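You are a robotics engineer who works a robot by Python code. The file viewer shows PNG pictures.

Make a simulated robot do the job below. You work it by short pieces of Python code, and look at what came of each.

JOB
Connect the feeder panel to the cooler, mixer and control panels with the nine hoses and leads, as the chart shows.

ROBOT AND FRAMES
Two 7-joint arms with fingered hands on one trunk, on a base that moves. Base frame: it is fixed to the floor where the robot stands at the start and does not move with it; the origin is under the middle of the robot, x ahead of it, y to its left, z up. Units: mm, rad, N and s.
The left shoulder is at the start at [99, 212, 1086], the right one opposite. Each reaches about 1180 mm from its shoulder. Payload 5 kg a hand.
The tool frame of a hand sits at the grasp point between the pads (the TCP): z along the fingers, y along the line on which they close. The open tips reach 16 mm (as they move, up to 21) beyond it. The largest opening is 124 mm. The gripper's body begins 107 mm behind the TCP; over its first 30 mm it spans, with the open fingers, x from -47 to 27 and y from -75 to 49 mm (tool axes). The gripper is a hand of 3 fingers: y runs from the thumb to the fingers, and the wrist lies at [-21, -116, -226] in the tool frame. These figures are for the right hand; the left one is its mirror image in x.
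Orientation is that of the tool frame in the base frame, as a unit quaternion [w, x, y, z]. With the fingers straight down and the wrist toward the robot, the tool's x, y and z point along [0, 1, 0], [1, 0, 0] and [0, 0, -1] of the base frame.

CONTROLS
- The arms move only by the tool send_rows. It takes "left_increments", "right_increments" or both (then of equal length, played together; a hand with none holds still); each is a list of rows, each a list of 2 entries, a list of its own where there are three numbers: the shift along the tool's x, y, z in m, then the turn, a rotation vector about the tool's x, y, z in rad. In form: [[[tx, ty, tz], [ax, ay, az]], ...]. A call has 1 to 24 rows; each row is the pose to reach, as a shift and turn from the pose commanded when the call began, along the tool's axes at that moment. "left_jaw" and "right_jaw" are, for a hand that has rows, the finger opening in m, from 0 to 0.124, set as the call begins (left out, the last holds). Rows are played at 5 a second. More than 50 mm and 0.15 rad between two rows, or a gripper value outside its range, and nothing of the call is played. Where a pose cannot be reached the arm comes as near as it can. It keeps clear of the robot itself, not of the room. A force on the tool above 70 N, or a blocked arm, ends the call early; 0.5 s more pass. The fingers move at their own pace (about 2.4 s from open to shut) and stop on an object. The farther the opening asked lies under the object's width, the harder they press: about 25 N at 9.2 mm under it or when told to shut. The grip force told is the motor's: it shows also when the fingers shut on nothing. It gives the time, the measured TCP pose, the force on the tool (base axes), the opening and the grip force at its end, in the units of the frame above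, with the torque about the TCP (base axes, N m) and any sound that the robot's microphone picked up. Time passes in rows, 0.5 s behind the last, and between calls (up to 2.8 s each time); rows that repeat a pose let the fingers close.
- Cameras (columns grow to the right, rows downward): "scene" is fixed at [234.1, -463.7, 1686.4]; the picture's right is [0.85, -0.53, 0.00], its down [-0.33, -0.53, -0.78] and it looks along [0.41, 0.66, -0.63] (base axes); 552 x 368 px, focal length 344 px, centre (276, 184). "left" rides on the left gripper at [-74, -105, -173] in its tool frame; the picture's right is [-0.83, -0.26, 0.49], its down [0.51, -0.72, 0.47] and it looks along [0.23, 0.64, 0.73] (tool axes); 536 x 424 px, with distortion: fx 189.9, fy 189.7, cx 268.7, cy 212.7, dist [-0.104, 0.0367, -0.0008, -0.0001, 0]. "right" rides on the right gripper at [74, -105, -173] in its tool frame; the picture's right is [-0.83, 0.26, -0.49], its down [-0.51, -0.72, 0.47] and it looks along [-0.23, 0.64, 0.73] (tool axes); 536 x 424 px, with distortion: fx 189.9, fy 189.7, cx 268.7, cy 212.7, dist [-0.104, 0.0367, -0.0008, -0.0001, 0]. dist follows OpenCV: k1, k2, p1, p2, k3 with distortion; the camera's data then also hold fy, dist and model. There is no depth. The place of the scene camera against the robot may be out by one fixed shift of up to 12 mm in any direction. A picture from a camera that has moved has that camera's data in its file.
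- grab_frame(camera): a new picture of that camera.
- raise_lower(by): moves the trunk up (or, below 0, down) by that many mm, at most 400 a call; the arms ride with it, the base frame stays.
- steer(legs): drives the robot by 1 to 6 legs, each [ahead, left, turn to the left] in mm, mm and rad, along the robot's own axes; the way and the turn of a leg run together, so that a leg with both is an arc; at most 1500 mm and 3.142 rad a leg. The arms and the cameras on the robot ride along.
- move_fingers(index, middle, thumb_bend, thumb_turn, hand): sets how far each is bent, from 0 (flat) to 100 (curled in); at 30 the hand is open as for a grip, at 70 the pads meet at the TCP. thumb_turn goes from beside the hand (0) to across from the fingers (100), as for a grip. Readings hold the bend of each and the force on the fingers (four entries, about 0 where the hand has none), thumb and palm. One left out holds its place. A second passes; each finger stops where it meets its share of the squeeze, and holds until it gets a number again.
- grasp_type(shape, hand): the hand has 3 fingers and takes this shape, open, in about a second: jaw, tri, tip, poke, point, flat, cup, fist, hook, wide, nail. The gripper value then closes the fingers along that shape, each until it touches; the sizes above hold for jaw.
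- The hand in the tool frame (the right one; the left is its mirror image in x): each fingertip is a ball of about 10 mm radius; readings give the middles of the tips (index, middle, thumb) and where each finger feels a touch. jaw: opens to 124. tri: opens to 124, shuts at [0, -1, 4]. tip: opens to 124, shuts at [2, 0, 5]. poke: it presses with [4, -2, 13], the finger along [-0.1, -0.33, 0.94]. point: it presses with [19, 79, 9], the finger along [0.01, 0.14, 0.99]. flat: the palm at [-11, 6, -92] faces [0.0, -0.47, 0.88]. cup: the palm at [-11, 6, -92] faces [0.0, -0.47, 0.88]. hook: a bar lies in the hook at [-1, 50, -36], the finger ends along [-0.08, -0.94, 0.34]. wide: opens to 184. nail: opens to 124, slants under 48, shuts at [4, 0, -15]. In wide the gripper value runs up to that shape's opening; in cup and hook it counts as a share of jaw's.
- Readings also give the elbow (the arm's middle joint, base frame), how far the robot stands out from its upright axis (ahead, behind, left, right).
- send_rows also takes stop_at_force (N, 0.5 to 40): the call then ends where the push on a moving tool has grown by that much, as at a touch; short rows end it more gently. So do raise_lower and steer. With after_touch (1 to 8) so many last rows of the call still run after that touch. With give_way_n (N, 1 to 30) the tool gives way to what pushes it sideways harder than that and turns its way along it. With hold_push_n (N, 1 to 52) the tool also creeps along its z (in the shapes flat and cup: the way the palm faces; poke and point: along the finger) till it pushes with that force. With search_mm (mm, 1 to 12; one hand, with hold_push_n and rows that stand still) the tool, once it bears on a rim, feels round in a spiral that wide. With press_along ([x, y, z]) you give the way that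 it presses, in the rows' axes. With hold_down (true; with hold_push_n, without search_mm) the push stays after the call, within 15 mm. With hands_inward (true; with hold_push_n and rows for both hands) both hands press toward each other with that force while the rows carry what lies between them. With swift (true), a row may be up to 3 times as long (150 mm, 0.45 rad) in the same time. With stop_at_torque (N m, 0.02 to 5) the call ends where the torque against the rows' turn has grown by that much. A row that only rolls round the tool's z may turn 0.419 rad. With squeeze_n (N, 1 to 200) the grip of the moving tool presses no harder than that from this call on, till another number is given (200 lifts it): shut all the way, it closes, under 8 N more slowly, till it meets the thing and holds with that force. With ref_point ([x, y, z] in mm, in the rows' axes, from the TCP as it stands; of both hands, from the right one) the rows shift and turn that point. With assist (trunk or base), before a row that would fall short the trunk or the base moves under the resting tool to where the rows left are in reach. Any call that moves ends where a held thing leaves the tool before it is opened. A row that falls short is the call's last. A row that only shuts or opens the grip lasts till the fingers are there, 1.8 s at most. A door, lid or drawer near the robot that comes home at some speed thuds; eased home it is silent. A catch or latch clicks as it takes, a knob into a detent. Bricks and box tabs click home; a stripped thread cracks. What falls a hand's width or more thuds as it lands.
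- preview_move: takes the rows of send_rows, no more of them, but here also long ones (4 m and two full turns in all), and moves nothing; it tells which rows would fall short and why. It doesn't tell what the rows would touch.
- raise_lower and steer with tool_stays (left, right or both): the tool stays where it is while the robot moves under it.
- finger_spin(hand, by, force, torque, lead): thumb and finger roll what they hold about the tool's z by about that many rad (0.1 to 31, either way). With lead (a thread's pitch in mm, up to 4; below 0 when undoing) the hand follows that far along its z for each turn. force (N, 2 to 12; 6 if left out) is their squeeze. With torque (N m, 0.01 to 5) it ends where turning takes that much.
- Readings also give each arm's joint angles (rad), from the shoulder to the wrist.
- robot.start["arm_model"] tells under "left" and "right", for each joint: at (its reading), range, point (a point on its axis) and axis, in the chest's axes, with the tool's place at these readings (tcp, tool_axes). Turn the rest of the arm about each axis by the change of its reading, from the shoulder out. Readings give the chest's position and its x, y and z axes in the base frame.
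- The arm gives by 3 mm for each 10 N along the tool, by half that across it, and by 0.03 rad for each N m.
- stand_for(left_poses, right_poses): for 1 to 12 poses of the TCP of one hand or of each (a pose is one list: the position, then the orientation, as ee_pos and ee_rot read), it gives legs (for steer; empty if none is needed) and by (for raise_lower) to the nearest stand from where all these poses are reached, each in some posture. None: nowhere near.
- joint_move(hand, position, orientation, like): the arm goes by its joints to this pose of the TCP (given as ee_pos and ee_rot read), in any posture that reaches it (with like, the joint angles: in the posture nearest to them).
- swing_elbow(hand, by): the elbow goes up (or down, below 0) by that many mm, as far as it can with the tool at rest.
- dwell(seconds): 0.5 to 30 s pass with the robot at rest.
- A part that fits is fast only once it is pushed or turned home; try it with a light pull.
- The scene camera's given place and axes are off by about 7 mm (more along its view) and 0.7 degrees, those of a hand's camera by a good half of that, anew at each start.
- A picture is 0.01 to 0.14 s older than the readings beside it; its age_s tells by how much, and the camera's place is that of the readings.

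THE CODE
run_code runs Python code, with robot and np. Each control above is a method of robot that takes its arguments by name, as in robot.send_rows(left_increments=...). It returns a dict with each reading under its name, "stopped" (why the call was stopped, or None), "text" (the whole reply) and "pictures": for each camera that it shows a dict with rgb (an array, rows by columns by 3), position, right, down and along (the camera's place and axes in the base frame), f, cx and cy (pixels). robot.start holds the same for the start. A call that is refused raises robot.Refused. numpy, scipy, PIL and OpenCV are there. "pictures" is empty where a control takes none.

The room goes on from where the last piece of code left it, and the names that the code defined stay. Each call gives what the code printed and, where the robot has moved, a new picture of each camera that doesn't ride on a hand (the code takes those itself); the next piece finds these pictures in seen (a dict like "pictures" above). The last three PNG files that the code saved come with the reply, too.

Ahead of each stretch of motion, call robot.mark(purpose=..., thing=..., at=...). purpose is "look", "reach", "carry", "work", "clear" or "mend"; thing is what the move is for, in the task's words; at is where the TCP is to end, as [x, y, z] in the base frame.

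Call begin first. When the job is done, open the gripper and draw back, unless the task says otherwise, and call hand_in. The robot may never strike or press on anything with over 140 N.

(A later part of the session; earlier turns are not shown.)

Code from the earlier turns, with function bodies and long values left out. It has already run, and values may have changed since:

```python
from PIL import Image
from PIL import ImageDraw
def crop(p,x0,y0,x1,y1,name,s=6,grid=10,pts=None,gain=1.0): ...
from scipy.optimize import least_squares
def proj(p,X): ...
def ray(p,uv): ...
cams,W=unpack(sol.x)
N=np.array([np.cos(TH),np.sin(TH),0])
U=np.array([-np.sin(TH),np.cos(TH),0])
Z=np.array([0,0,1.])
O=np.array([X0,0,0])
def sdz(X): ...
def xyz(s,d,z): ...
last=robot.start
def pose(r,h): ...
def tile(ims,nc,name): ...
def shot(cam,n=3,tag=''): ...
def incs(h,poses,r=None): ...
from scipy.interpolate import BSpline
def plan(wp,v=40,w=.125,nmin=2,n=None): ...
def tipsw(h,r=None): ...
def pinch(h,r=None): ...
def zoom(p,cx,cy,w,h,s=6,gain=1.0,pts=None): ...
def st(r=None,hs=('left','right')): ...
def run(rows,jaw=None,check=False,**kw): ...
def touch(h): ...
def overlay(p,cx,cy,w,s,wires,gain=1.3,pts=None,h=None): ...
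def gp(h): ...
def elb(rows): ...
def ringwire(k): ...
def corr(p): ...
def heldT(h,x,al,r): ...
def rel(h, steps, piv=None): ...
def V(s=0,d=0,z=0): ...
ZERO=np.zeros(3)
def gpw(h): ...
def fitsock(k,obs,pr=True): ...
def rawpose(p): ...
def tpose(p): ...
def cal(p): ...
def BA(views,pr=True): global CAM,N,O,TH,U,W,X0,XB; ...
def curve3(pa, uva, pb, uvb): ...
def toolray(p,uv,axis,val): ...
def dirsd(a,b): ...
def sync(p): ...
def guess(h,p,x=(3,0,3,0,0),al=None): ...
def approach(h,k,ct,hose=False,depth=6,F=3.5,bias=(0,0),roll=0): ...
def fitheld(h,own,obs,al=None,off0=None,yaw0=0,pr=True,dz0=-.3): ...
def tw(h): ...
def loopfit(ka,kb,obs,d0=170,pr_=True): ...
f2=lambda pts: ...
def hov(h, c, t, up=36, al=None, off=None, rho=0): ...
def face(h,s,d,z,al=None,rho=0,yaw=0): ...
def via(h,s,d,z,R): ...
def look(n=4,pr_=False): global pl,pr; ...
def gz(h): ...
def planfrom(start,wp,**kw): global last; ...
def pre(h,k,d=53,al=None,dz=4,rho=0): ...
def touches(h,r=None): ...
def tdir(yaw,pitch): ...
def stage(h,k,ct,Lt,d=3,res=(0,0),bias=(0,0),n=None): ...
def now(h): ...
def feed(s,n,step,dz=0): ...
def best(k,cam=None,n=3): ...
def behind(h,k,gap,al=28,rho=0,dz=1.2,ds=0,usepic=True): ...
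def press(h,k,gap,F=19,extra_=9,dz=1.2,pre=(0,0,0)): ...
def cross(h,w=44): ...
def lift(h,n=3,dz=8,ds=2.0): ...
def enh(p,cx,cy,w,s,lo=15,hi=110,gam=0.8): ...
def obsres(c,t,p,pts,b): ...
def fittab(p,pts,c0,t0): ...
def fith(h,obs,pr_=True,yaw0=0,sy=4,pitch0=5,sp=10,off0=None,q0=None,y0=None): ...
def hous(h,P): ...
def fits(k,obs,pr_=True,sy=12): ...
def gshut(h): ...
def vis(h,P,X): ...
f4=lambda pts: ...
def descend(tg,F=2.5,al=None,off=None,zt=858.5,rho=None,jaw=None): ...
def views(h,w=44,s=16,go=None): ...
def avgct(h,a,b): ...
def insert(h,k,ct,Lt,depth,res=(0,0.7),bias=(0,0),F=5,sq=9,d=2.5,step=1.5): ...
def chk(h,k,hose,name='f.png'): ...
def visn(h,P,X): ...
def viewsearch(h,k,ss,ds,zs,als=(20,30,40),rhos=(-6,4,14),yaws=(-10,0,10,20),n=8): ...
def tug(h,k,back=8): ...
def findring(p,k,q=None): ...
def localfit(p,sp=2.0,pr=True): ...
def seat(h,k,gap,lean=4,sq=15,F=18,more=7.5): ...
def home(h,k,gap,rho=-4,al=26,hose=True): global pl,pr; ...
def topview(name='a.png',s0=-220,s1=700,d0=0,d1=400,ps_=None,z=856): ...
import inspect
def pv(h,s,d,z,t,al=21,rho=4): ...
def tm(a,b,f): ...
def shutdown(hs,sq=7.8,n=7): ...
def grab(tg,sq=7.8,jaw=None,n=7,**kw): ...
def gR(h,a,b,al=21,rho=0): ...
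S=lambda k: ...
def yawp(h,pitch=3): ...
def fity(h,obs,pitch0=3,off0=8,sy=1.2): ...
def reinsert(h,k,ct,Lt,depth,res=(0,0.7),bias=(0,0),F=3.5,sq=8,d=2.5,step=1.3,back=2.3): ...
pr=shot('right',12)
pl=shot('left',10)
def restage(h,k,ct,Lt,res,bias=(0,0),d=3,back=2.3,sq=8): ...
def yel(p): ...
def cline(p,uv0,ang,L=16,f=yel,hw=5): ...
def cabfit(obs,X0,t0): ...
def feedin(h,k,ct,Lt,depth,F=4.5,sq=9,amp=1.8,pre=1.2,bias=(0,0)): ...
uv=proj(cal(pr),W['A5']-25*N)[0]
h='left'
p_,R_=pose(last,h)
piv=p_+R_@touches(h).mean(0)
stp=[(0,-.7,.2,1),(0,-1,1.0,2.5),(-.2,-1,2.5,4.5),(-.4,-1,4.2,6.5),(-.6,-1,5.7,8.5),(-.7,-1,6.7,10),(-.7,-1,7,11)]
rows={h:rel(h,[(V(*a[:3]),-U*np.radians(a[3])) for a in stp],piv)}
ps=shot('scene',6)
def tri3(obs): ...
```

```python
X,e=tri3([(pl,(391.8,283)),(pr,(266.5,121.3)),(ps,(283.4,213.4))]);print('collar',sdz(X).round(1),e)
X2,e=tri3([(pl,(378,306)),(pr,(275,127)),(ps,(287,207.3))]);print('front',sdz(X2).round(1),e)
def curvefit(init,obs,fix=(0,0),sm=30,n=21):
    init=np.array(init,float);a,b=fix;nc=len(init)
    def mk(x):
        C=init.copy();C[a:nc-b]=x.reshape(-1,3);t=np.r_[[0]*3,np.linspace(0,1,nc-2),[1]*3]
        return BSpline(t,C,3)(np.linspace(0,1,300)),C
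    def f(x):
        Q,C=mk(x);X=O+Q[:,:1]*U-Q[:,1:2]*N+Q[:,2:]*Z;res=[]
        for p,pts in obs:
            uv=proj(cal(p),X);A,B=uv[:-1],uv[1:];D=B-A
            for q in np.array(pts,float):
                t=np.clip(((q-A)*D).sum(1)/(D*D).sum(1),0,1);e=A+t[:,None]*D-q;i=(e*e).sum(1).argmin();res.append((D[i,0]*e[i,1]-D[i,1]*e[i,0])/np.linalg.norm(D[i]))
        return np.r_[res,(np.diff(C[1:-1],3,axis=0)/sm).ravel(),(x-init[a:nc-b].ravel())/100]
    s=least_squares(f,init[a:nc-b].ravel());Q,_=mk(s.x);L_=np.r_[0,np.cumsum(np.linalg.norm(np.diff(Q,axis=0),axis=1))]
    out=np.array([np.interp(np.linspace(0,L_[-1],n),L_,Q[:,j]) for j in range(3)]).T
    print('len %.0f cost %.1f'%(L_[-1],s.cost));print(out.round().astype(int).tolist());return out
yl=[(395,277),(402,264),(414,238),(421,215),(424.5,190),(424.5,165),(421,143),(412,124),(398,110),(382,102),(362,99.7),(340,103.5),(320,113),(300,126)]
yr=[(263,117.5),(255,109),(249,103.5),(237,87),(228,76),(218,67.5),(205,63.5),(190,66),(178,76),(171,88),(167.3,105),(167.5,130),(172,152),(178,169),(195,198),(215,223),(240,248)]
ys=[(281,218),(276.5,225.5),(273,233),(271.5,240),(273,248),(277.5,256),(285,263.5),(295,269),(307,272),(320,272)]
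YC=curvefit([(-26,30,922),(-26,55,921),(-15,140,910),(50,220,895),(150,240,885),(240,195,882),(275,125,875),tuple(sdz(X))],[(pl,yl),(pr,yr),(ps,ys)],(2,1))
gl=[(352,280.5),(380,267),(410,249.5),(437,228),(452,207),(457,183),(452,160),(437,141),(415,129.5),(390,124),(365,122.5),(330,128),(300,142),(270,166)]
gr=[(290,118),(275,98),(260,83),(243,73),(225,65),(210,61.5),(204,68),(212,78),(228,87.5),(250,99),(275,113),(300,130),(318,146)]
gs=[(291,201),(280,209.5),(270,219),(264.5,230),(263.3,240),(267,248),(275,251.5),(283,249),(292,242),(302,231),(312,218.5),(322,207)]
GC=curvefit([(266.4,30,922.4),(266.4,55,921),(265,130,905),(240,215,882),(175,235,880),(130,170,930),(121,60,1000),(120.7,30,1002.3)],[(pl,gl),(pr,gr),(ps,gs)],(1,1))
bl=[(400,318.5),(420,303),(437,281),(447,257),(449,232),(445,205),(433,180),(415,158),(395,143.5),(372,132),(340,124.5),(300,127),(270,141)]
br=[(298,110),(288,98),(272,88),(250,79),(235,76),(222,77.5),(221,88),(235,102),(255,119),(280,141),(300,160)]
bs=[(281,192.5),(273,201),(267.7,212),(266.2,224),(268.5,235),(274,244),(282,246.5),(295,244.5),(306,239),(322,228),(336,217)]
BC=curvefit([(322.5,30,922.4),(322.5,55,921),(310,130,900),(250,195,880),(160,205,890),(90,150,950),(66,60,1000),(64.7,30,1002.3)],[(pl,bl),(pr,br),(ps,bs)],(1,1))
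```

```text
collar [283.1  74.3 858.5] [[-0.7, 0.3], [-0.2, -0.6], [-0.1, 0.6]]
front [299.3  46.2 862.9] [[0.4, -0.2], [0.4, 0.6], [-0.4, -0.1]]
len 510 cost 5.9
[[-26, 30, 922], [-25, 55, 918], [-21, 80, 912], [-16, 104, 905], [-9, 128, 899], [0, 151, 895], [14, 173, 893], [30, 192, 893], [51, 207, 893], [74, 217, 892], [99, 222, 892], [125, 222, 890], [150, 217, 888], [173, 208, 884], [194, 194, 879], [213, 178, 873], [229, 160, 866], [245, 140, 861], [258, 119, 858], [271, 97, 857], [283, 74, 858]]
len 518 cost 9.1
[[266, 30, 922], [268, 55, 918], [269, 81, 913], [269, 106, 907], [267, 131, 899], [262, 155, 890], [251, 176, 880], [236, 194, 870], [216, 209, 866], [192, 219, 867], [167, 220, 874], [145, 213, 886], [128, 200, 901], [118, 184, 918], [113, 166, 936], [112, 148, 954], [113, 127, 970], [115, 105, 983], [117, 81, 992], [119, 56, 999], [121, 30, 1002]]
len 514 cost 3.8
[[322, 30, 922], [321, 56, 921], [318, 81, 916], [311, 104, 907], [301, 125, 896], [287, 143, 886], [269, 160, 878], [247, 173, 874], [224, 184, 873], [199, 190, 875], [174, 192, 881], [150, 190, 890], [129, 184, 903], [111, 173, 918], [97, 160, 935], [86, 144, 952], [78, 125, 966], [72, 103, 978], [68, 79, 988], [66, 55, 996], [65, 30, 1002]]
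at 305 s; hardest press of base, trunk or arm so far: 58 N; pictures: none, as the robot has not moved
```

```python
Rr=gR('left',.94,.33,8,-7)
wp={'left':[via('left',205,75,1018,gR('left',.15,-1,22,-3)),via('left',150,175,1005,gR('left',.75,-.66,16,-4)),via('left',78,210,955,gR('left',1,.1,10,-6)),via('left',60,211,915,Rr),via('left',58,210.5,881,Rr)]}
rows=plan(wp,v=38,w=.13);elb(rows)
def camat(h,P): return sdz(P[0]+P[1]@np.array([-74. if h=='left' else 74.,-105,-173]))
def wristat(h,P): return sdz(P[0]+P[1]@np.array([21. if h=='left' else -21.,-116,-226]))
for P in rows['left'][::2]+rows['left'][-1:]: print(sdz(P[0]+P[1]@gz('left')).round(),camat('left',P).round(),wristat('left',P).round())
P=pose(last,'right');print('right',camat('right',P).round(),wristat('right',P).round())
print(robot.preview_move(left_increments=incs('left',rows['left']))['text'][:400])
```

```text
left 18 rows; elbow min z [408. 476. 981.] end [408. 476. 981.] margin 0.03
[ 207.   36. 1011.] [ 298.  164. 1137.] [ 307.   96. 1222.]
[ 195.   86. 1014.] [ 258.  227. 1142.] [ 283.  161. 1225.]
[ 177.  126. 1012.] [ 205.  275. 1143.] [ 246.  215. 1225.]
[ 157.  157. 1005.] [ 150.  304. 1141.] [ 206.  253. 1220.]
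[136. 178. 994.] [  96.  315. 1135.] [ 165.  278. 1211.]
[114. 192. 981.] [  46.  313. 1126.] [ 124.  292. 1200.]
[ 93. 202. 965.] [   1.  299. 1114.] [  84.  298. 1185.]
[ 72. 210. 942.] [ -35.  279. 1096.] [  48.  297. 1165.]
[ 59. 211. 893.] [ -55.  261. 1051.] [  26.  292. 1118.]
[ 58. 210. 881.] [ -56.  260. 1039.] [  25.  291. 1105.]
right [-113.  209. 1059.] [-122.  158. 1155.]
every row is in reach
left fingertips at the last pose, as now bent (base frame): [[605.0, 39.0, 879.0], [594.0, 48.0, 925.0], [589.0, 34.0, 883.0]]
at 305 s; hardest press of base, trunk or arm so far: 58 N; pictures: scene
```

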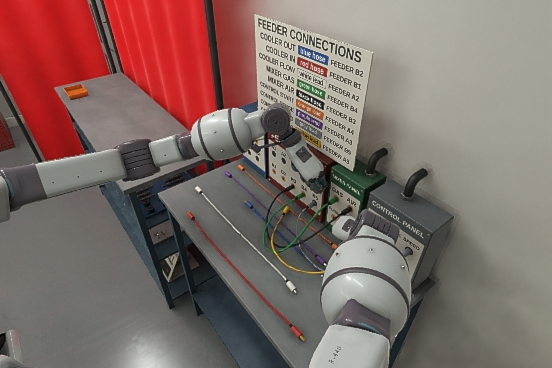

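```python
Rr=gR('right',-.85,-.53,10,-6)
wp={'right':[via('right',-8,125,966,gR('right',-.3,-.95,26,-4)),via('right',32,190,945,gR('right',-.75,-.66,14,-6)),via('right',44,203,908,Rr),via('right',45,203.5,880.5,Rr)]}
rows=plan(wp,v=34,w=.12);elb(rows)
for P in rows['right'][::2]+rows['right'][-1:]: print(sdz(P[0]+P[1]@gz('right')).round(),camat('right',P).round(),wristat('right',P).round())
robot.mark(purpose='mend',thing='yellow lead (draw its fallen end out of the hose loops)',at=list(rows['right'][-1][0].round(1)))
r=run(rows,jaw={'right':28},check=True);st(hs=['right']);touch('right');look(4)
tile([Image.fromarray(np.clip(p['rgb']*g,0,255).astype(np.uint8)).resize((938,742),Image.LANCZOS) for p,g in ((pl,1.3),(pr,1.5))],2,'b.png')
tile(cross('right')[:2],2,'a.png')
```

```text
right 12 rows; elbow min z [-332.  540. 1260.] end [-308.  524. 1306.] margin 0.35
[-24.  67. 959.] [-106.  219. 1062.] [-116.  167. 1158.]
[-11. 107. 962.] [ -68.  263. 1076.] [ -89.  206. 1167.]
[  4. 144. 959.] [ -23.  298. 1085.] [ -59.  240. 1171.]
[ 19. 169. 951.] [  20.  317. 1088.] [ -31.  262. 1168.]
[ 34. 192. 935.] [  58.  326. 1082.] [  -6.  278. 1156.]
[ 44. 203. 891.] [  79.  328. 1044.] [   6.  287. 1114.]
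[ 45. 203. 881.] [  80.  329. 1034.] [   7.  287. 1103.]
t 308.4 stopped: None
right pinch [ 45.3 200.3 881.7] F(s,d,z) [-0.  -0.3 -1.1] gap 28.8 grip 0.0 tips [3.5, 23.9, -15.6] [1.8, -25.3, -17.3] ff [0.1, 0.0, 0.0, 0.1, 0.1, 0.0] elbow [-321.  530. 1280.] q [2.227, 0.81, -2.093, 1.857, 1.058, -0.789, 0.693]
[]
left 9 sockets; pinch pic [ 209.   24. 1010.] read [ 208.5   25.3 1010. ]
right 9 sockets; pinch pic [ 44.9 200.5 880.9] read [ 45.3 200.3 881.7]
at 308 s; hardest press of base, trunk or arm so far: 58 N; pictures: scene, b.png, a.png
```

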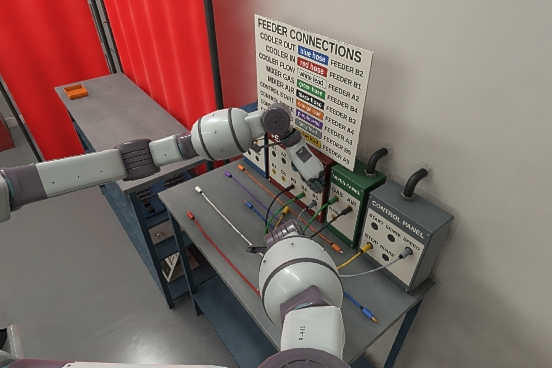

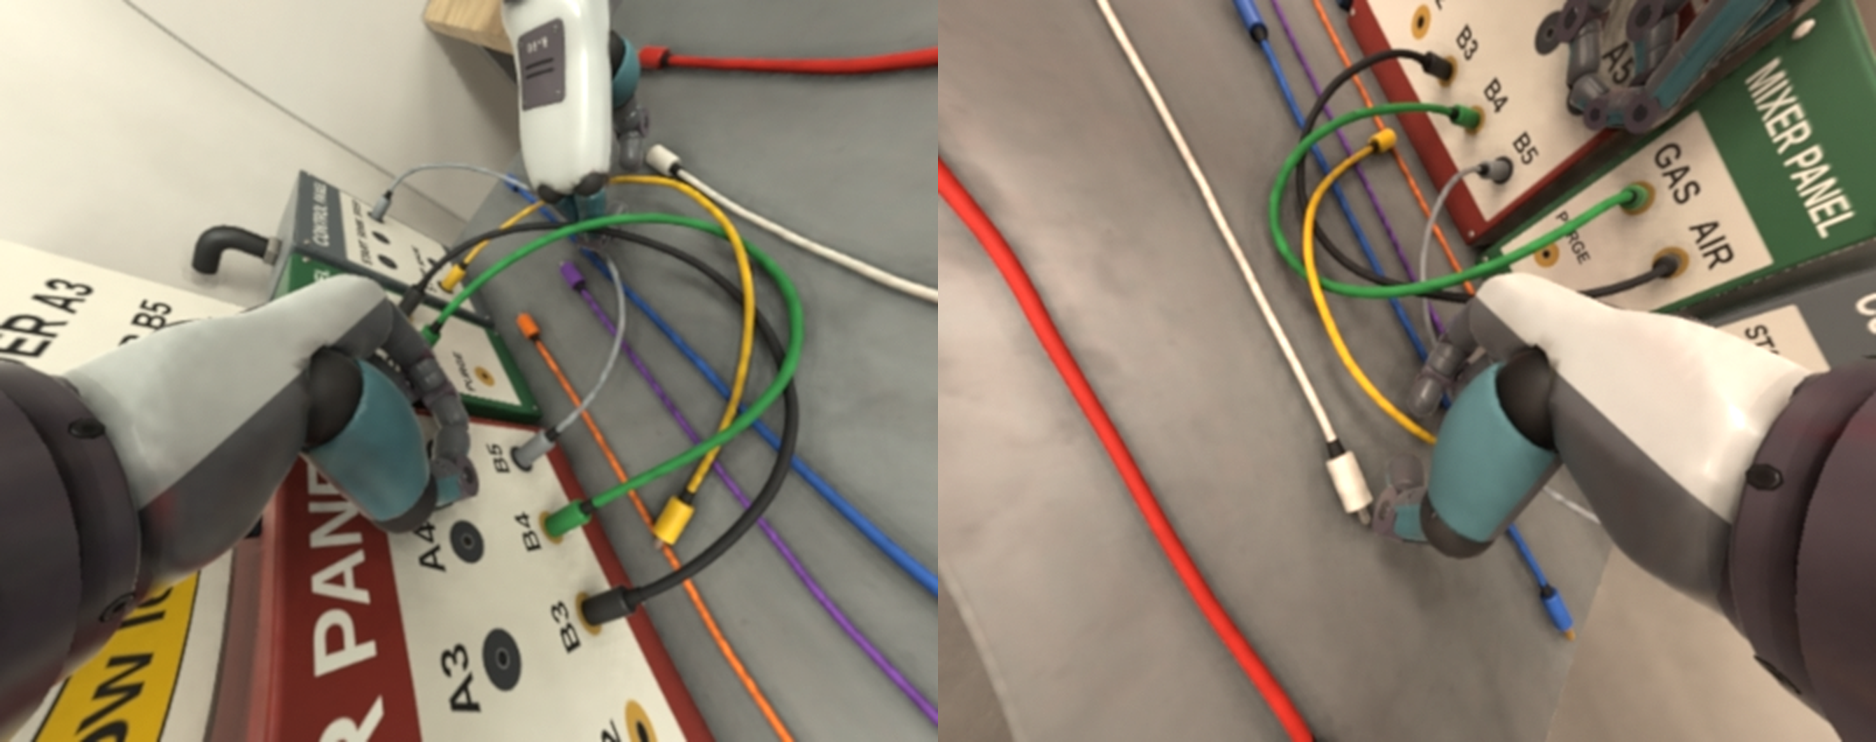

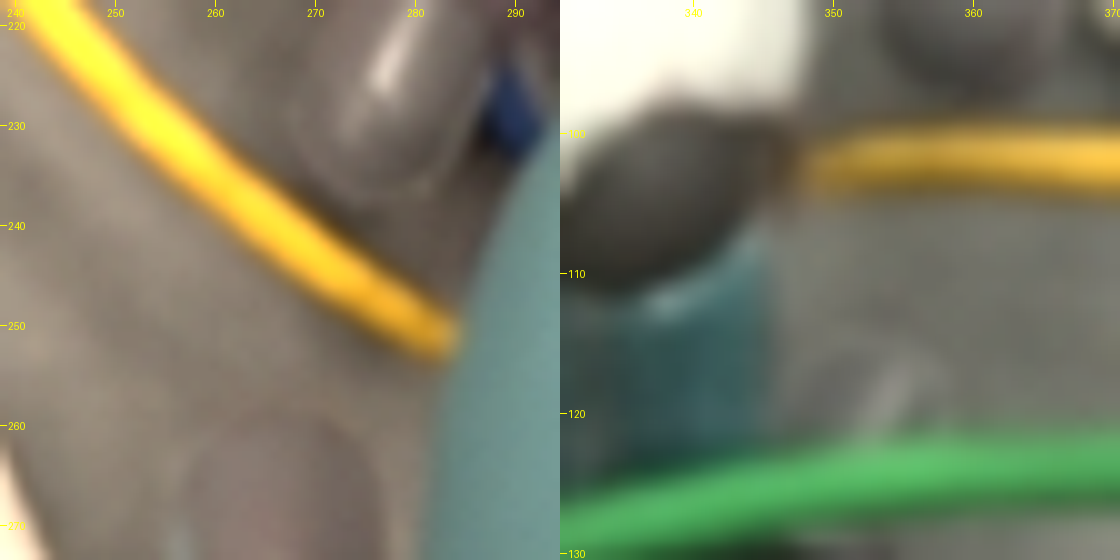

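```python
A=cline(pr,(280,250.5),-148,60,hw=6);B=cline(pl,(350,102.2),-3,50,hw=4)
c0=xyz(30,192,893);cabfit([(pr,A[:50]),(pl,B[:32])],c0,dirsd(-.8,-.6))
print(sdz(tipsw('right')))
```

```text
-8 [ 23.8 186.9 892.4] [-48.2   9.2]
0 [ 30.  192.  891.1] [-51.2   8.4]
10 [ 38.1 197.9 889.8] [-55.    7.2]
20 [ 46.5 203.3 888.6] [-58.8   6.1]
40 [ 64.5 212.6 886.8] [-66.3   3.8]
cost 20.8 [-0.01 -1.86  0.02 -0.15 -6.47  1.99]
[[ 58.77 180.04 878.14]
 [ 31.8  220.64 885.29]]
at 308 s; hardest press of base, trunk or arm so far: 58 N; pictures: none, as the robot has not moved
```

```python
h='right'
st0=rel(h,[(V(0,1.5,-3),ZERO),(V(0,2,-4),ZERO),(V(0,2,-4),ZERO),(V(0,2,-3.5),ZERO)])
wp={h:[via(h,50,208,905,gR(h,-.86,-.5,9,-3)),via(h,75,224,945,gR(h,-.9,-.42,6,0)),via(h,115,244,975,gR(h,-.95,-.3,4,0))]}
rows={h:st0+planfrom({h:st0[-1]},wp,v=22,w=.09)[h]};elb(rows)
robot.mark(purpose='mend',thing='yellow lead (draw its fallen end out of the hose loops)',at=list(rows[h][-1][0].round(1)))
r=run(rows,jaw={h:0},squeeze_n=8,check=True);st(hs=[h]);touch(h);look(3)
def both(name='b.png'): tile([Image.fromarray(np.clip(p['rgb']*g,0,255).astype(np.uint8)).resize((938,742),Image.LANCZOS) for p,g in ((pl,1.3),(pr,1.5))],2,name)
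both()
```

```text
right 12 rows; elbow min z [-318.  529. 1277.] end [-316.  531. 1305.] margin 0.46
t 311.2 stopped: None
right pinch [111.6 235.  972.2] F(s,d,z) [ -8.5 -14.1  -3.7] gap 0.0 grip 8.3 tips [6.6, 11.4, -10.6] [1.5, -7.0, -18.2] ff [0.0, 0.0, 0.0, 0.1, 0.1, 0.0] elbow [-321.  535. 1303.] q [2.306, 0.813, -1.974, 2.053, 0.981, -1.009, 1.155]
[]
left 9 sockets; pinch pic [ 208.2   22.8 1008.1] read [ 207.6   23.1 1007.8]
right 11 sockets; pinch pic [110.  235.3 972.1] read [111.6 235.  972.2]
at 311 s; hardest press of base, trunk or arm so far: 58 N; pictures: scene, b.png
```

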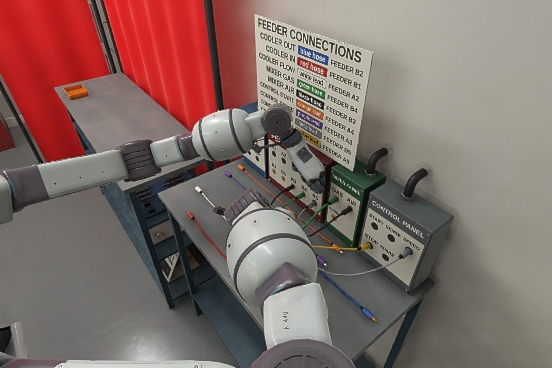

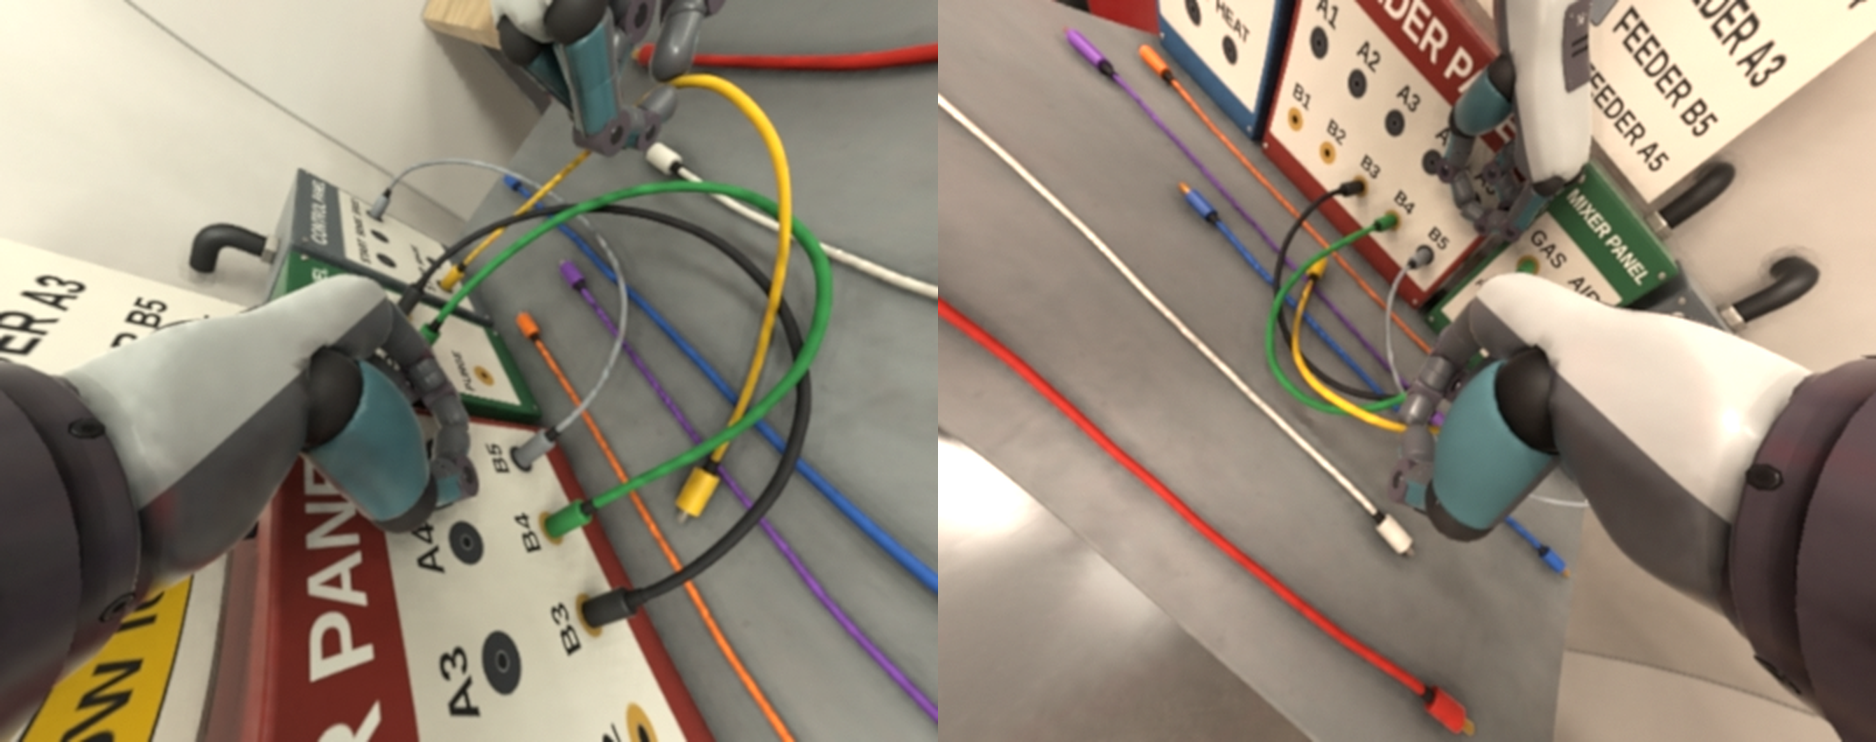

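```python
h='right'
rows={h:rel(h,[(V(-5,-8,-2),ZERO),(V(-10,-16,-3),ZERO),(V(-12,-19,-3),ZERO)])}
robot.mark(purpose='mend',thing='yellow lead (ease the pull)',at=list(rows[h][-1][0].round(1)))
r=run(rows,jaw={h:3.6});st(hs=[h]);touch(h);look(4)
tile([zoom(pr,268,245,70,70,12,1.7),zoom(pl,*proj(cal(pl),pinch(h))[0],70,70,12,1.5)],2,'a.png')
ps=shot('scene',4);crop(ps,300,190,420,290,'c.png',s=9,gain=1.4)
```

```text
t 312.5 stopped: None
right pinch [103.6 224.8 973.1] F(s,d,z) [-0.3 -0.1  1.5] gap 3.8 grip 0.1 tips [5.9, 12.2, -15.6] [2.3, -12.9, -16.4] ff [0.0, 0.1, 0.1, 0.0, 0.0, 0.0] elbow [-324.  535. 1301.] q [2.295, 0.817, -1.97, 2.014, 0.995, -0.983, 1.11]
[]
left 9 sockets; pinch pic [ 209.2   24.5 1009.7] read [ 209.    23.7 1009.4]
right 11 sockets; pinch pic [102.3 224.1 971.8] read [103.6 224.8 973.1]
at 313 s; hardest press of base, trunk or arm so far: 58 N; pictures: scene, a.png, c.png
```

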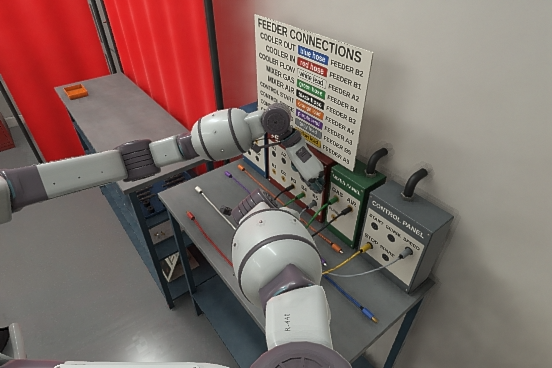

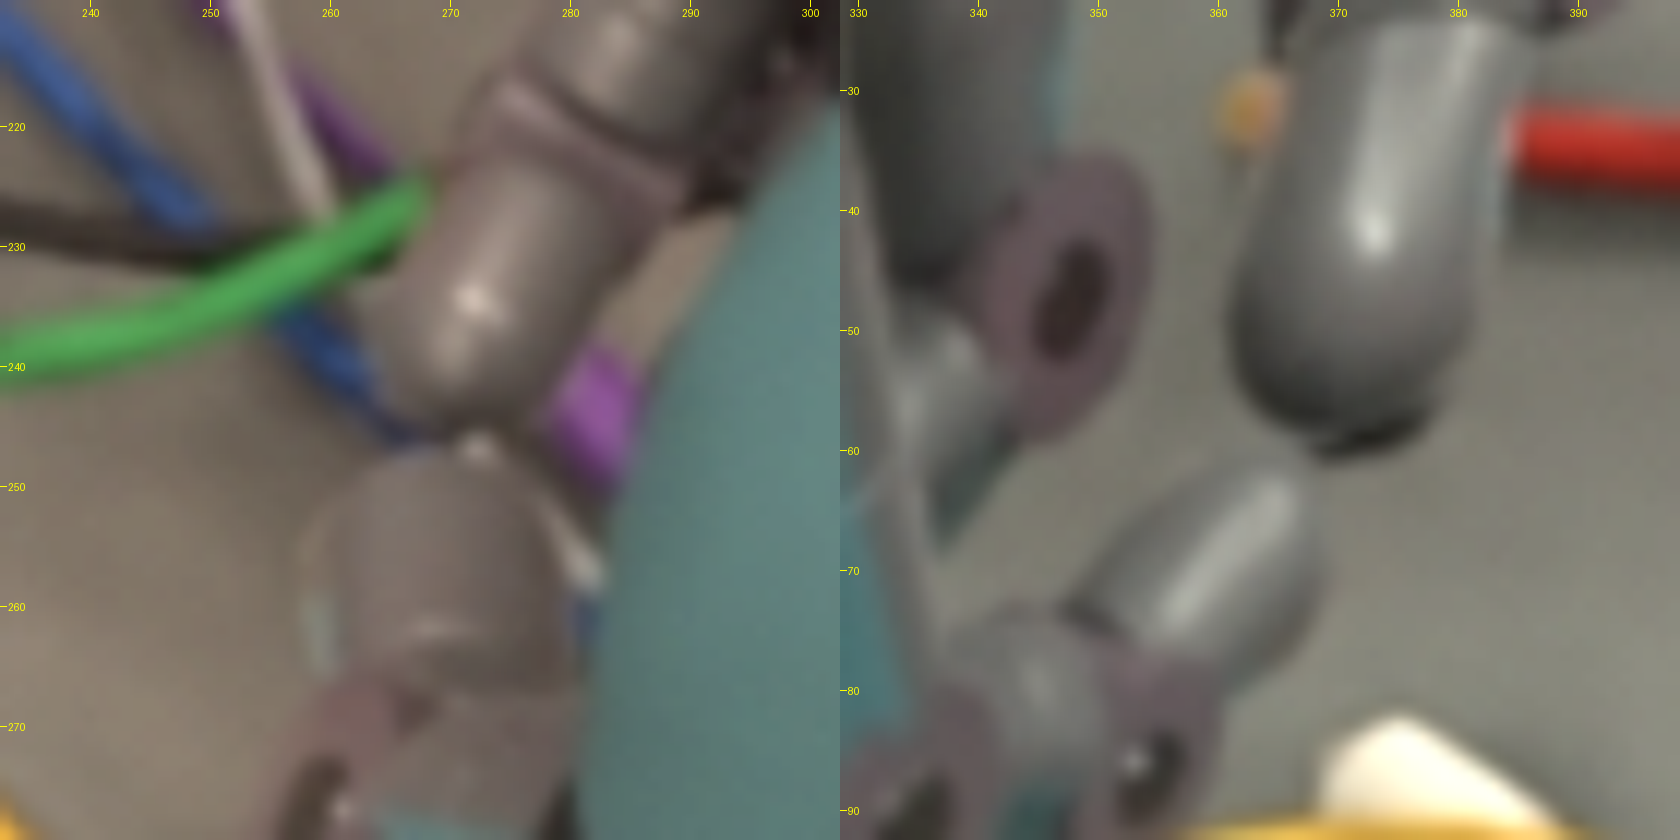

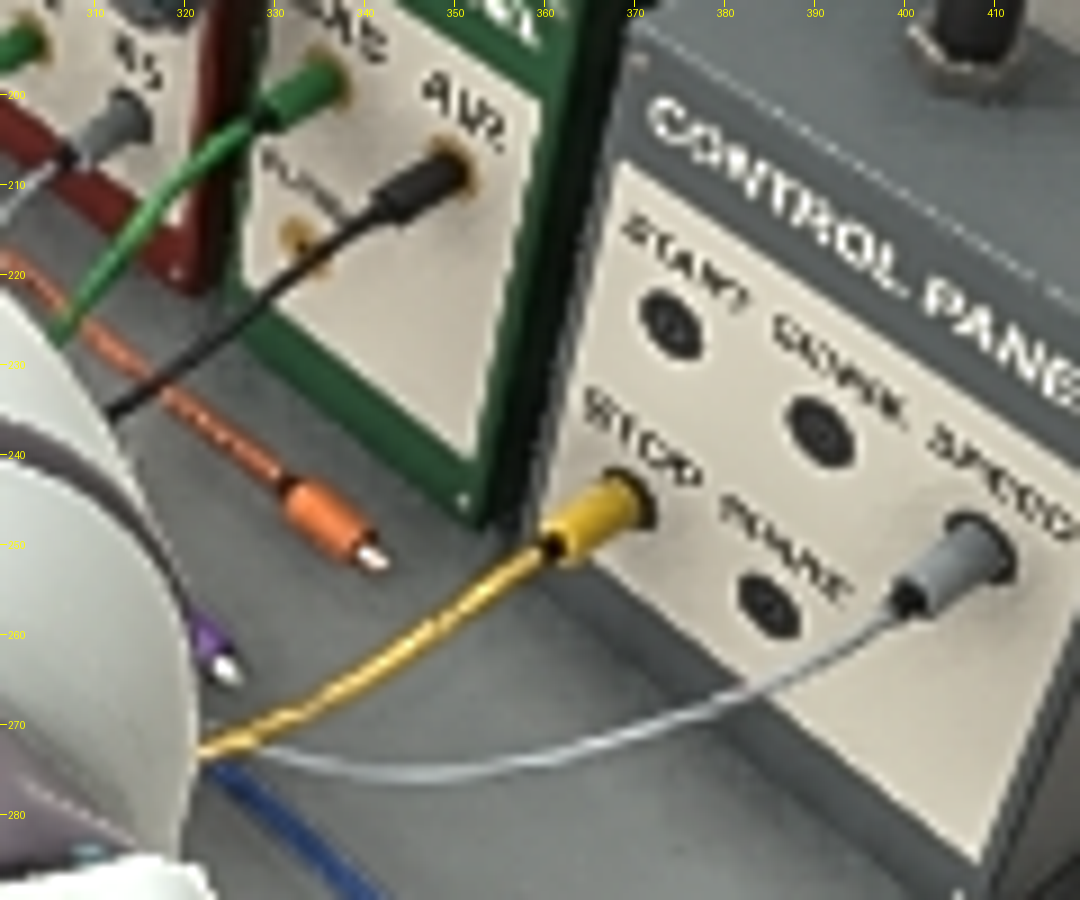

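```python
both()
topview('a.png',s0=-100,s1=620)
```

```text
code7:6: RuntimeWarning: overflow encountered in cast
  uv=proj(p,X).astype(np.float32);c=(X-p['position'])@camR(p);bad=(c[:,2]<1)|(np.hypot(c[:,0],c[:,1])>2.1*c[:,2]);uv[bad]=-10
at 313 s; hardest press of base, trunk or arm so far: 58 N; pictures: b.png, a.png
```

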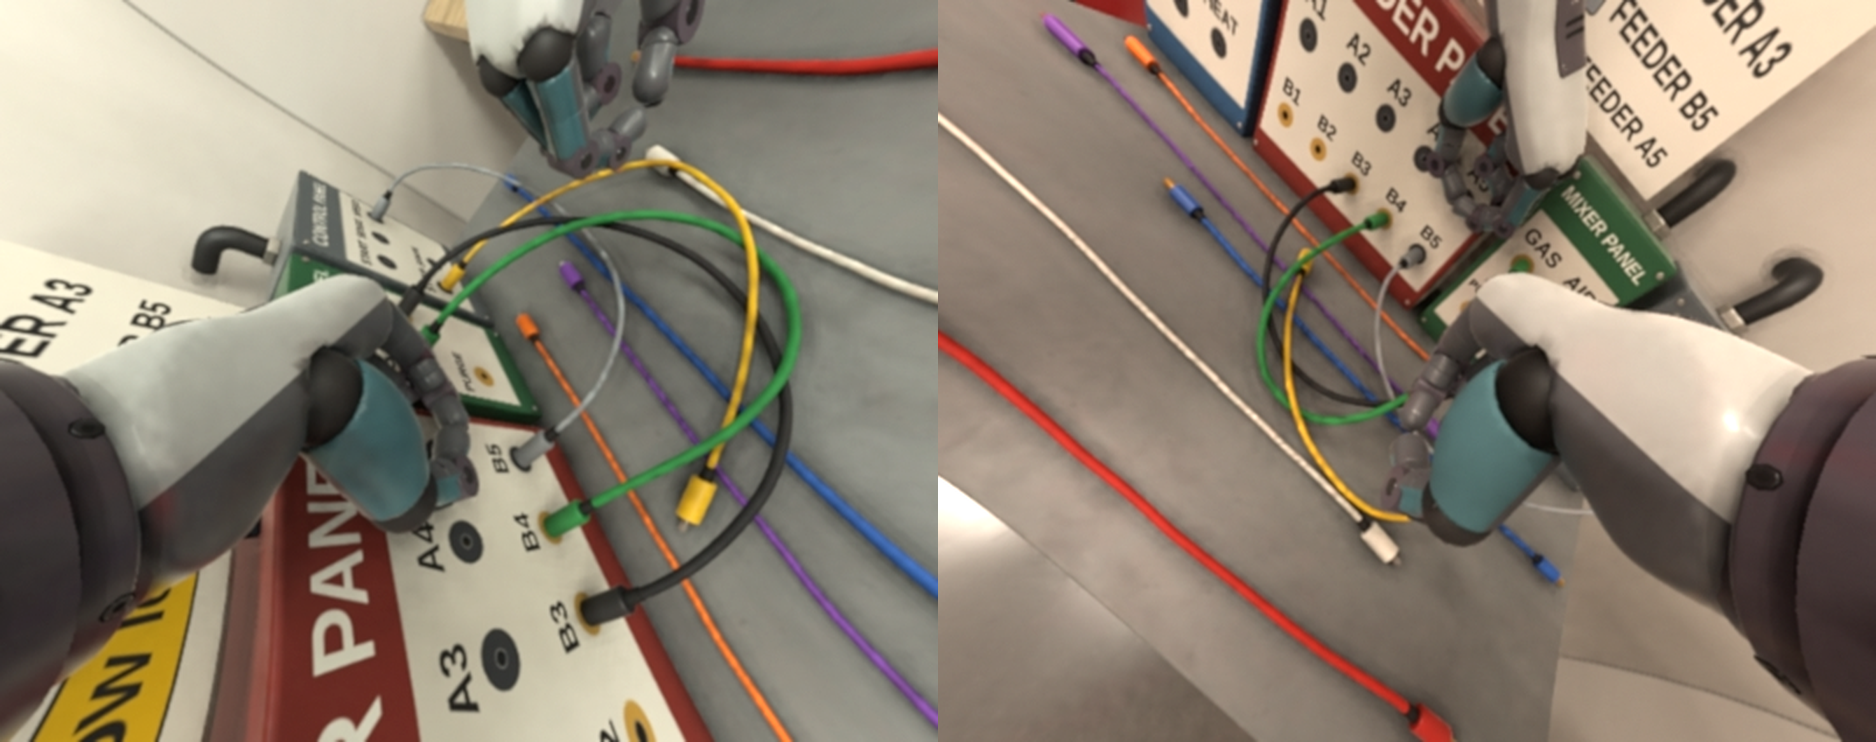

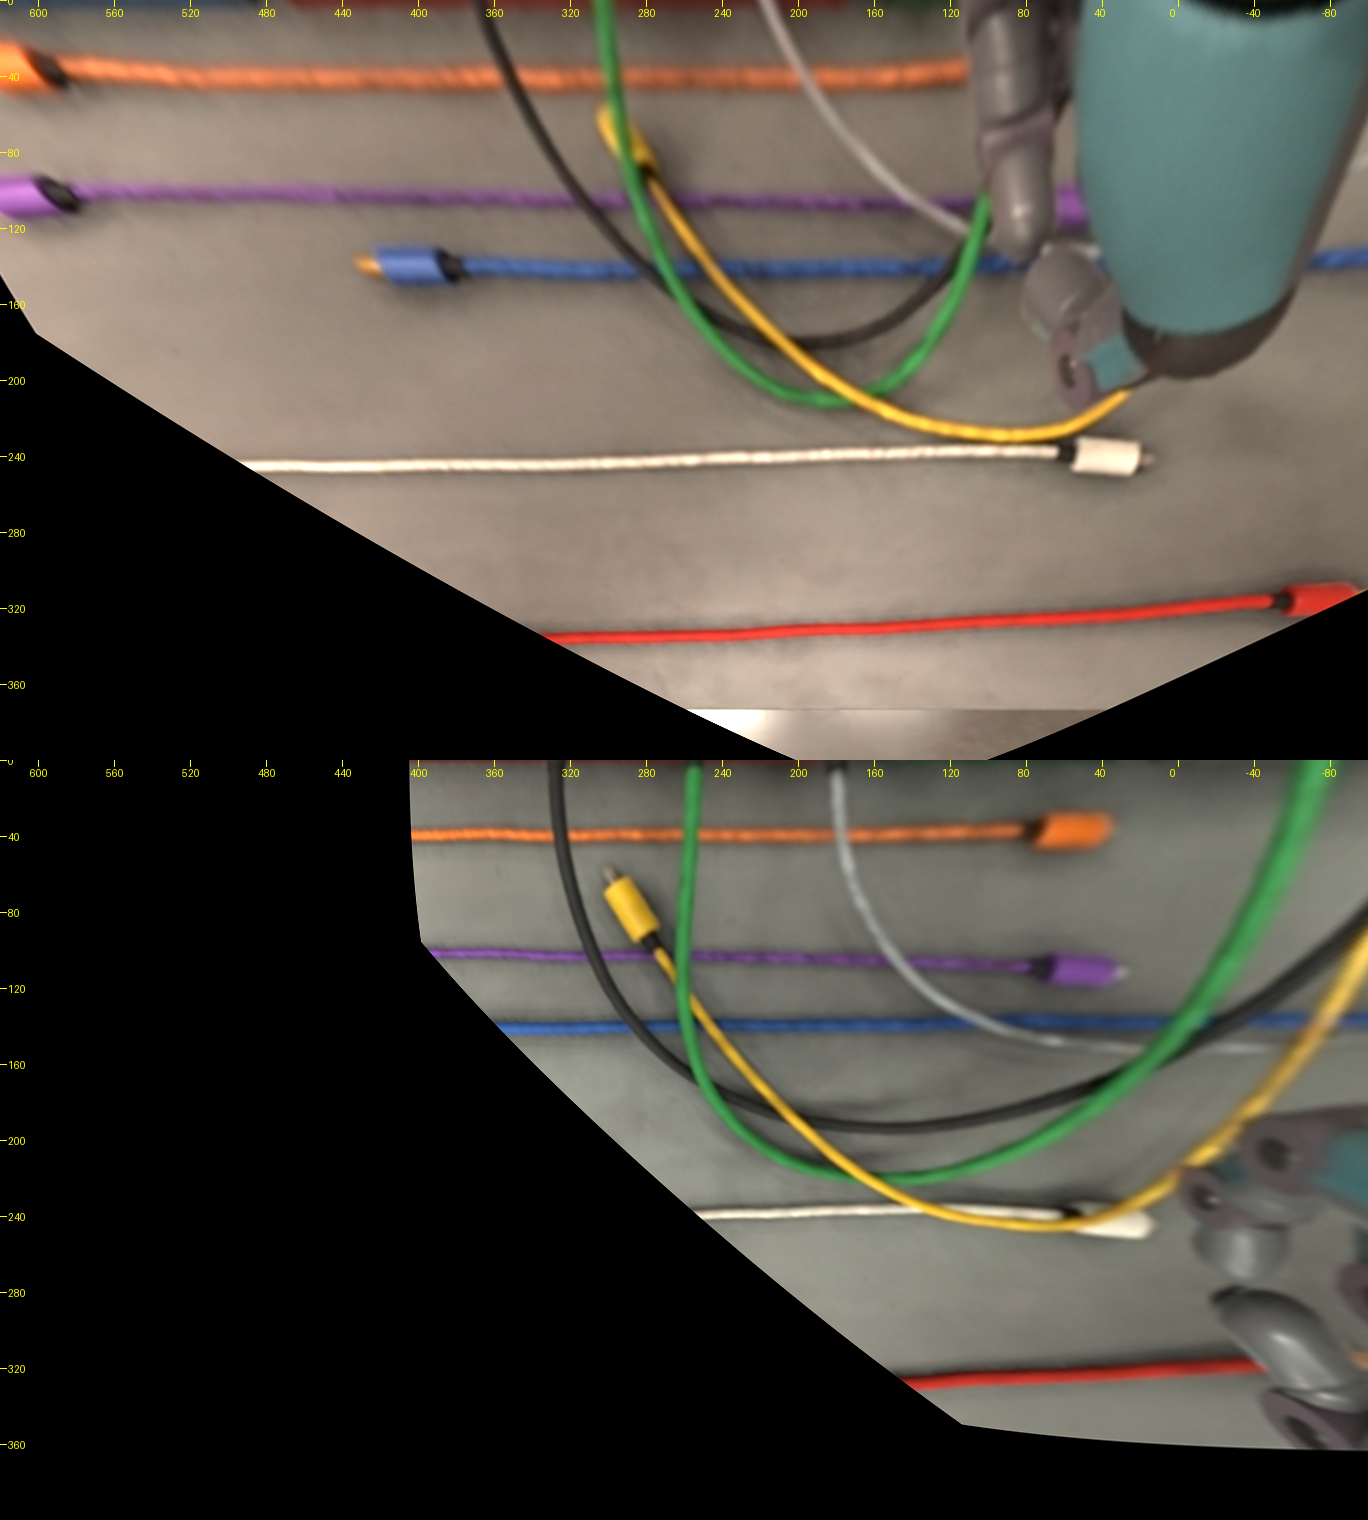

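```python
X,e=tri3([(pl,(404.5,270.5)),(pr,(207.3,156.5))]);print('collar',sdz(X).round(1),e)
A=cline(pl,(420.5,228),-78,125,hw=5);A2=cline(pl,(407,264),-68,12,hw=4)
B=cline(pr,(204.5,166),103,110,hw=3.5)
print(A[::12].round().tolist());print(B[::12].round().tolist())
YC=curvefit([(-26,30,922),(-26,55,921),(-10,150,905),(50,230,890),(150,235,885),(225,175,876),(260,125,862),tuple(sdz(X))],[(pl,np.r_[A2[::4],A[::6]]),(pr,B[::6])],(2,1),n=26)
im=Image.fromarray(np.clip(pl['rgb']*1.3,0,255).astype(np.uint8)).resize((938,742),Image.LANCZOS);im2=Image.fromarray(np.clip(pr['rgb']*1.5,0,255).astype(np.uint8)).resize((938,742),Image.LANCZOS)
for p,i_ in ((pl,im),(pr,im2)):
    d_=ImageDraw.Draw(i_)
    for C_,col in ((YC,(255,0,255)),(GC,(255,255,255)),(BC,(0,255,255))):
        for q in proj(cal(p),np.array([xyz(*v) for v in C_])): x,y=(q+.5)*1.75;d_.ellipse([x-2,y-2,x+2,y+2],fill=col)
tile([im,im2],2,'a.png')
```

```text
collar [277.3  96.  857.5] [[-0.6, -0.2], [-0.7, -0.2]]
[[420.0, 228.0], [423.0, 216.0], [426.0, 205.0], [428.0, 193.0], [429.0, 181.0], [430.0, 169.0], [430.0, 157.0], [429.0, 145.0], [426.0, 133.0], [422.0, 122.0], [415.0, 112.0]]
[[204.0, 166.0], [201.0, 177.0], [199.0, 189.0], [199.0, 201.0], [200.0, 213.0], [201.0, 225.0], [205.0, 237.0], [209.0, 248.0], [215.0, 258.0], [222.0, 268.0]]
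len 502 cost 1.3
[[-26, 30, 922], [-24, 50, 920], [-20, 69, 916], [-15, 88, 912], [-9, 107, 907], [-3, 125, 903], [4, 144, 898], [12, 162, 893], [21, 179, 889], [32, 195, 885], [45, 210, 882], [60, 223, 879], [79, 231, 877], [98, 235, 877], [118, 235, 877], [138, 232, 877], [157, 225, 877], [174, 215, 877], [191, 203, 877], [206, 190, 876], [220, 176, 875], [233, 161, 873], [246, 145, 871], [257, 129, 867], [268, 113, 863], [277, 96, 858]]
at 313 s; hardest press of base, trunk or arm so far: 58 N; pictures: a.png
```

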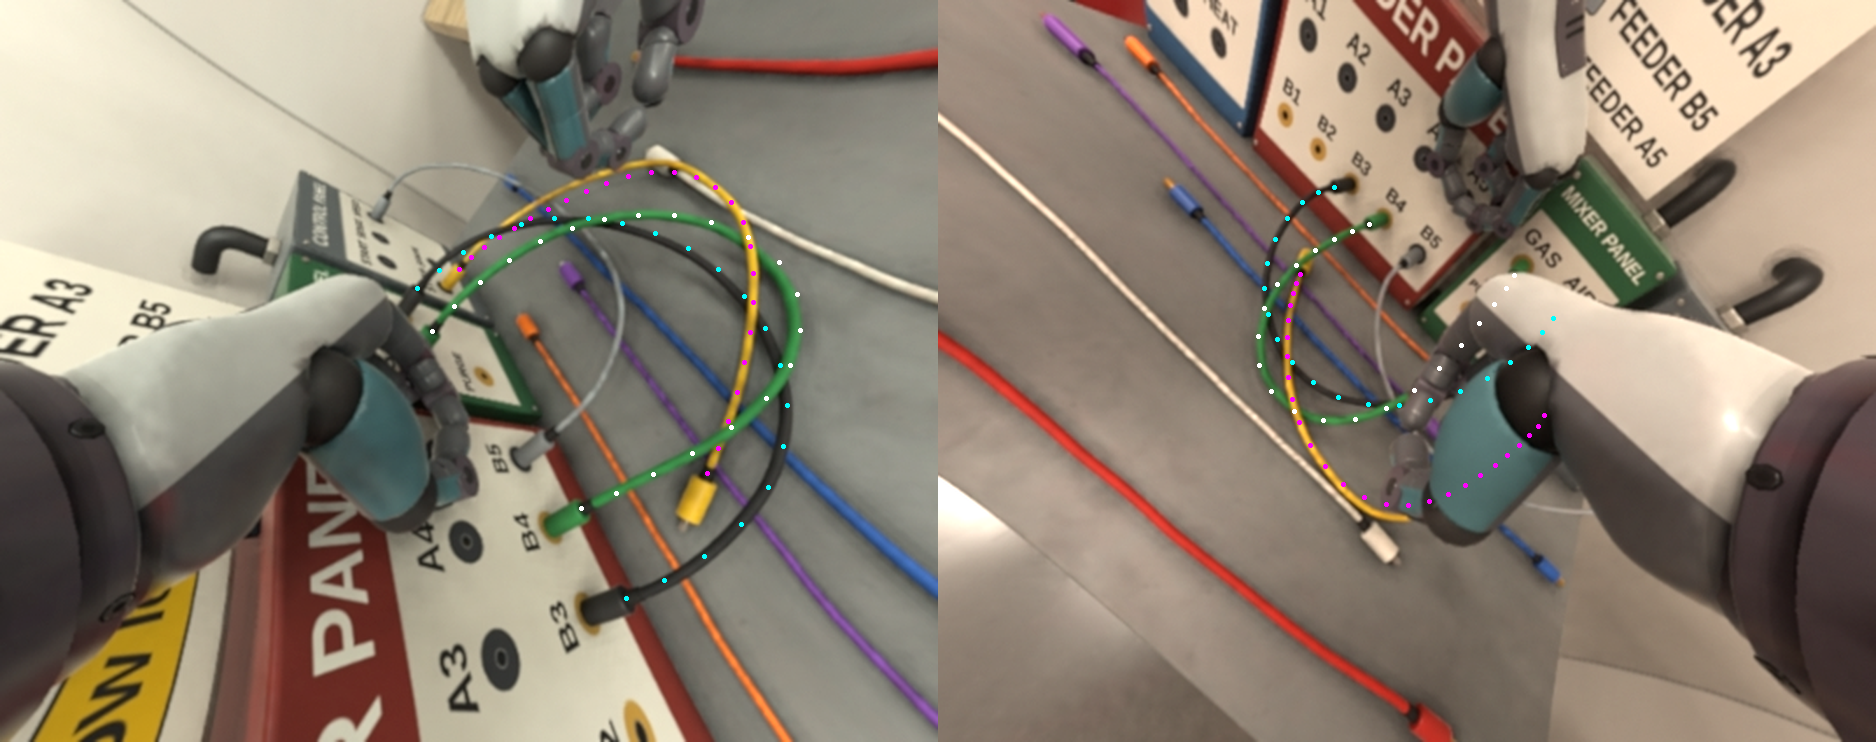

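```python
h='right';Rr=gR(h,.5,-.87,28,0)
wp={h:[via(h,165,205,975,gR(h,-.45,-.9,14,0)),via(h,222,165,945,gR(h,.3,-.95,24,0)),via(h,234.5,155,900,Rr)]}
rows=plan(wp,v=34,w=.135);elb(rows)
for P in rows[h][::3]+rows[h][-1:]: print(sdz(P[0]+P[1]@gz(h)).round(),camat(h,P).round(),wristat(h,P).round(),hous(h,P).round())
robot.mark(purpose='mend',thing='yellow lead (draw its fallen end out of the hose loops)',at=list(rows[h][-1][0].round(1)))
r=run(rows,jaw={h:13},check=True);st(hs=[h]);touch(h);look(4);both()
tile([zoom(pr,268,250,90,90,10,1.7),zoom(pl,*proj(cal(pl),pinch(h)-15*Z)[0],90,90,10,1.5)],2,'a.png')
```

```text
right 16 rows; elbow min z [-222.  460. 1181.] end [-222.  460. 1181.] margin 0.50
[106. 225. 973.] [ 148.  351. 1124.] [  59.  331. 1184.] [  34.  271. 1134.]
[133. 216. 973.] [ 137.  357. 1116.] [  63.  312. 1182.] [  58.  245. 1136.]
[162. 203. 970.] [ 119.  347. 1104.] [  70.  283. 1177.] [  88.  215. 1136.]
[191. 187. 962.] [  99.  315. 1087.] [  79.  244. 1167.] [ 121.  184. 1130.]
[219. 167. 937.] [  84.  263. 1052.] [  90.  197. 1138.] [ 151.  154. 1106.]
[235. 155. 900.] [  78.  221. 1006.] [  97.  165. 1098.] [ 168.  137. 1069.]
[235. 155. 900.] [  78.  221. 1006.] [  97.  165. 1098.] [ 168.  137. 1069.]
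t 316.5 stopped: None
right pinch [235.1 156.6 899.7] F(s,d,z) [ 0.2 -0.5  0.1] gap 12.6 grip 0.1 tips [4.9, 16.8, -14.9] [3.0, -18.5, -16.7] ff [0.0, 0.1, 0.0, 0.0, 0.0, 0.0] elbow [-222.  460. 1176.] q [1.932, 0.571, -1.665, 1.457, 2.094, -0.82, -1.649]
[]
left 9 sockets; pinch pic [ 209.2   24.5 1009.9] read [ 209.3   25.8 1009.5]
right 7 sockets; pinch pic [236.4 155.  900. ] read [235.1 156.6 899.7]
at 317 s; hardest press of base, trunk or arm so far: 58 N; pictures: scene, b.png, a.png
```

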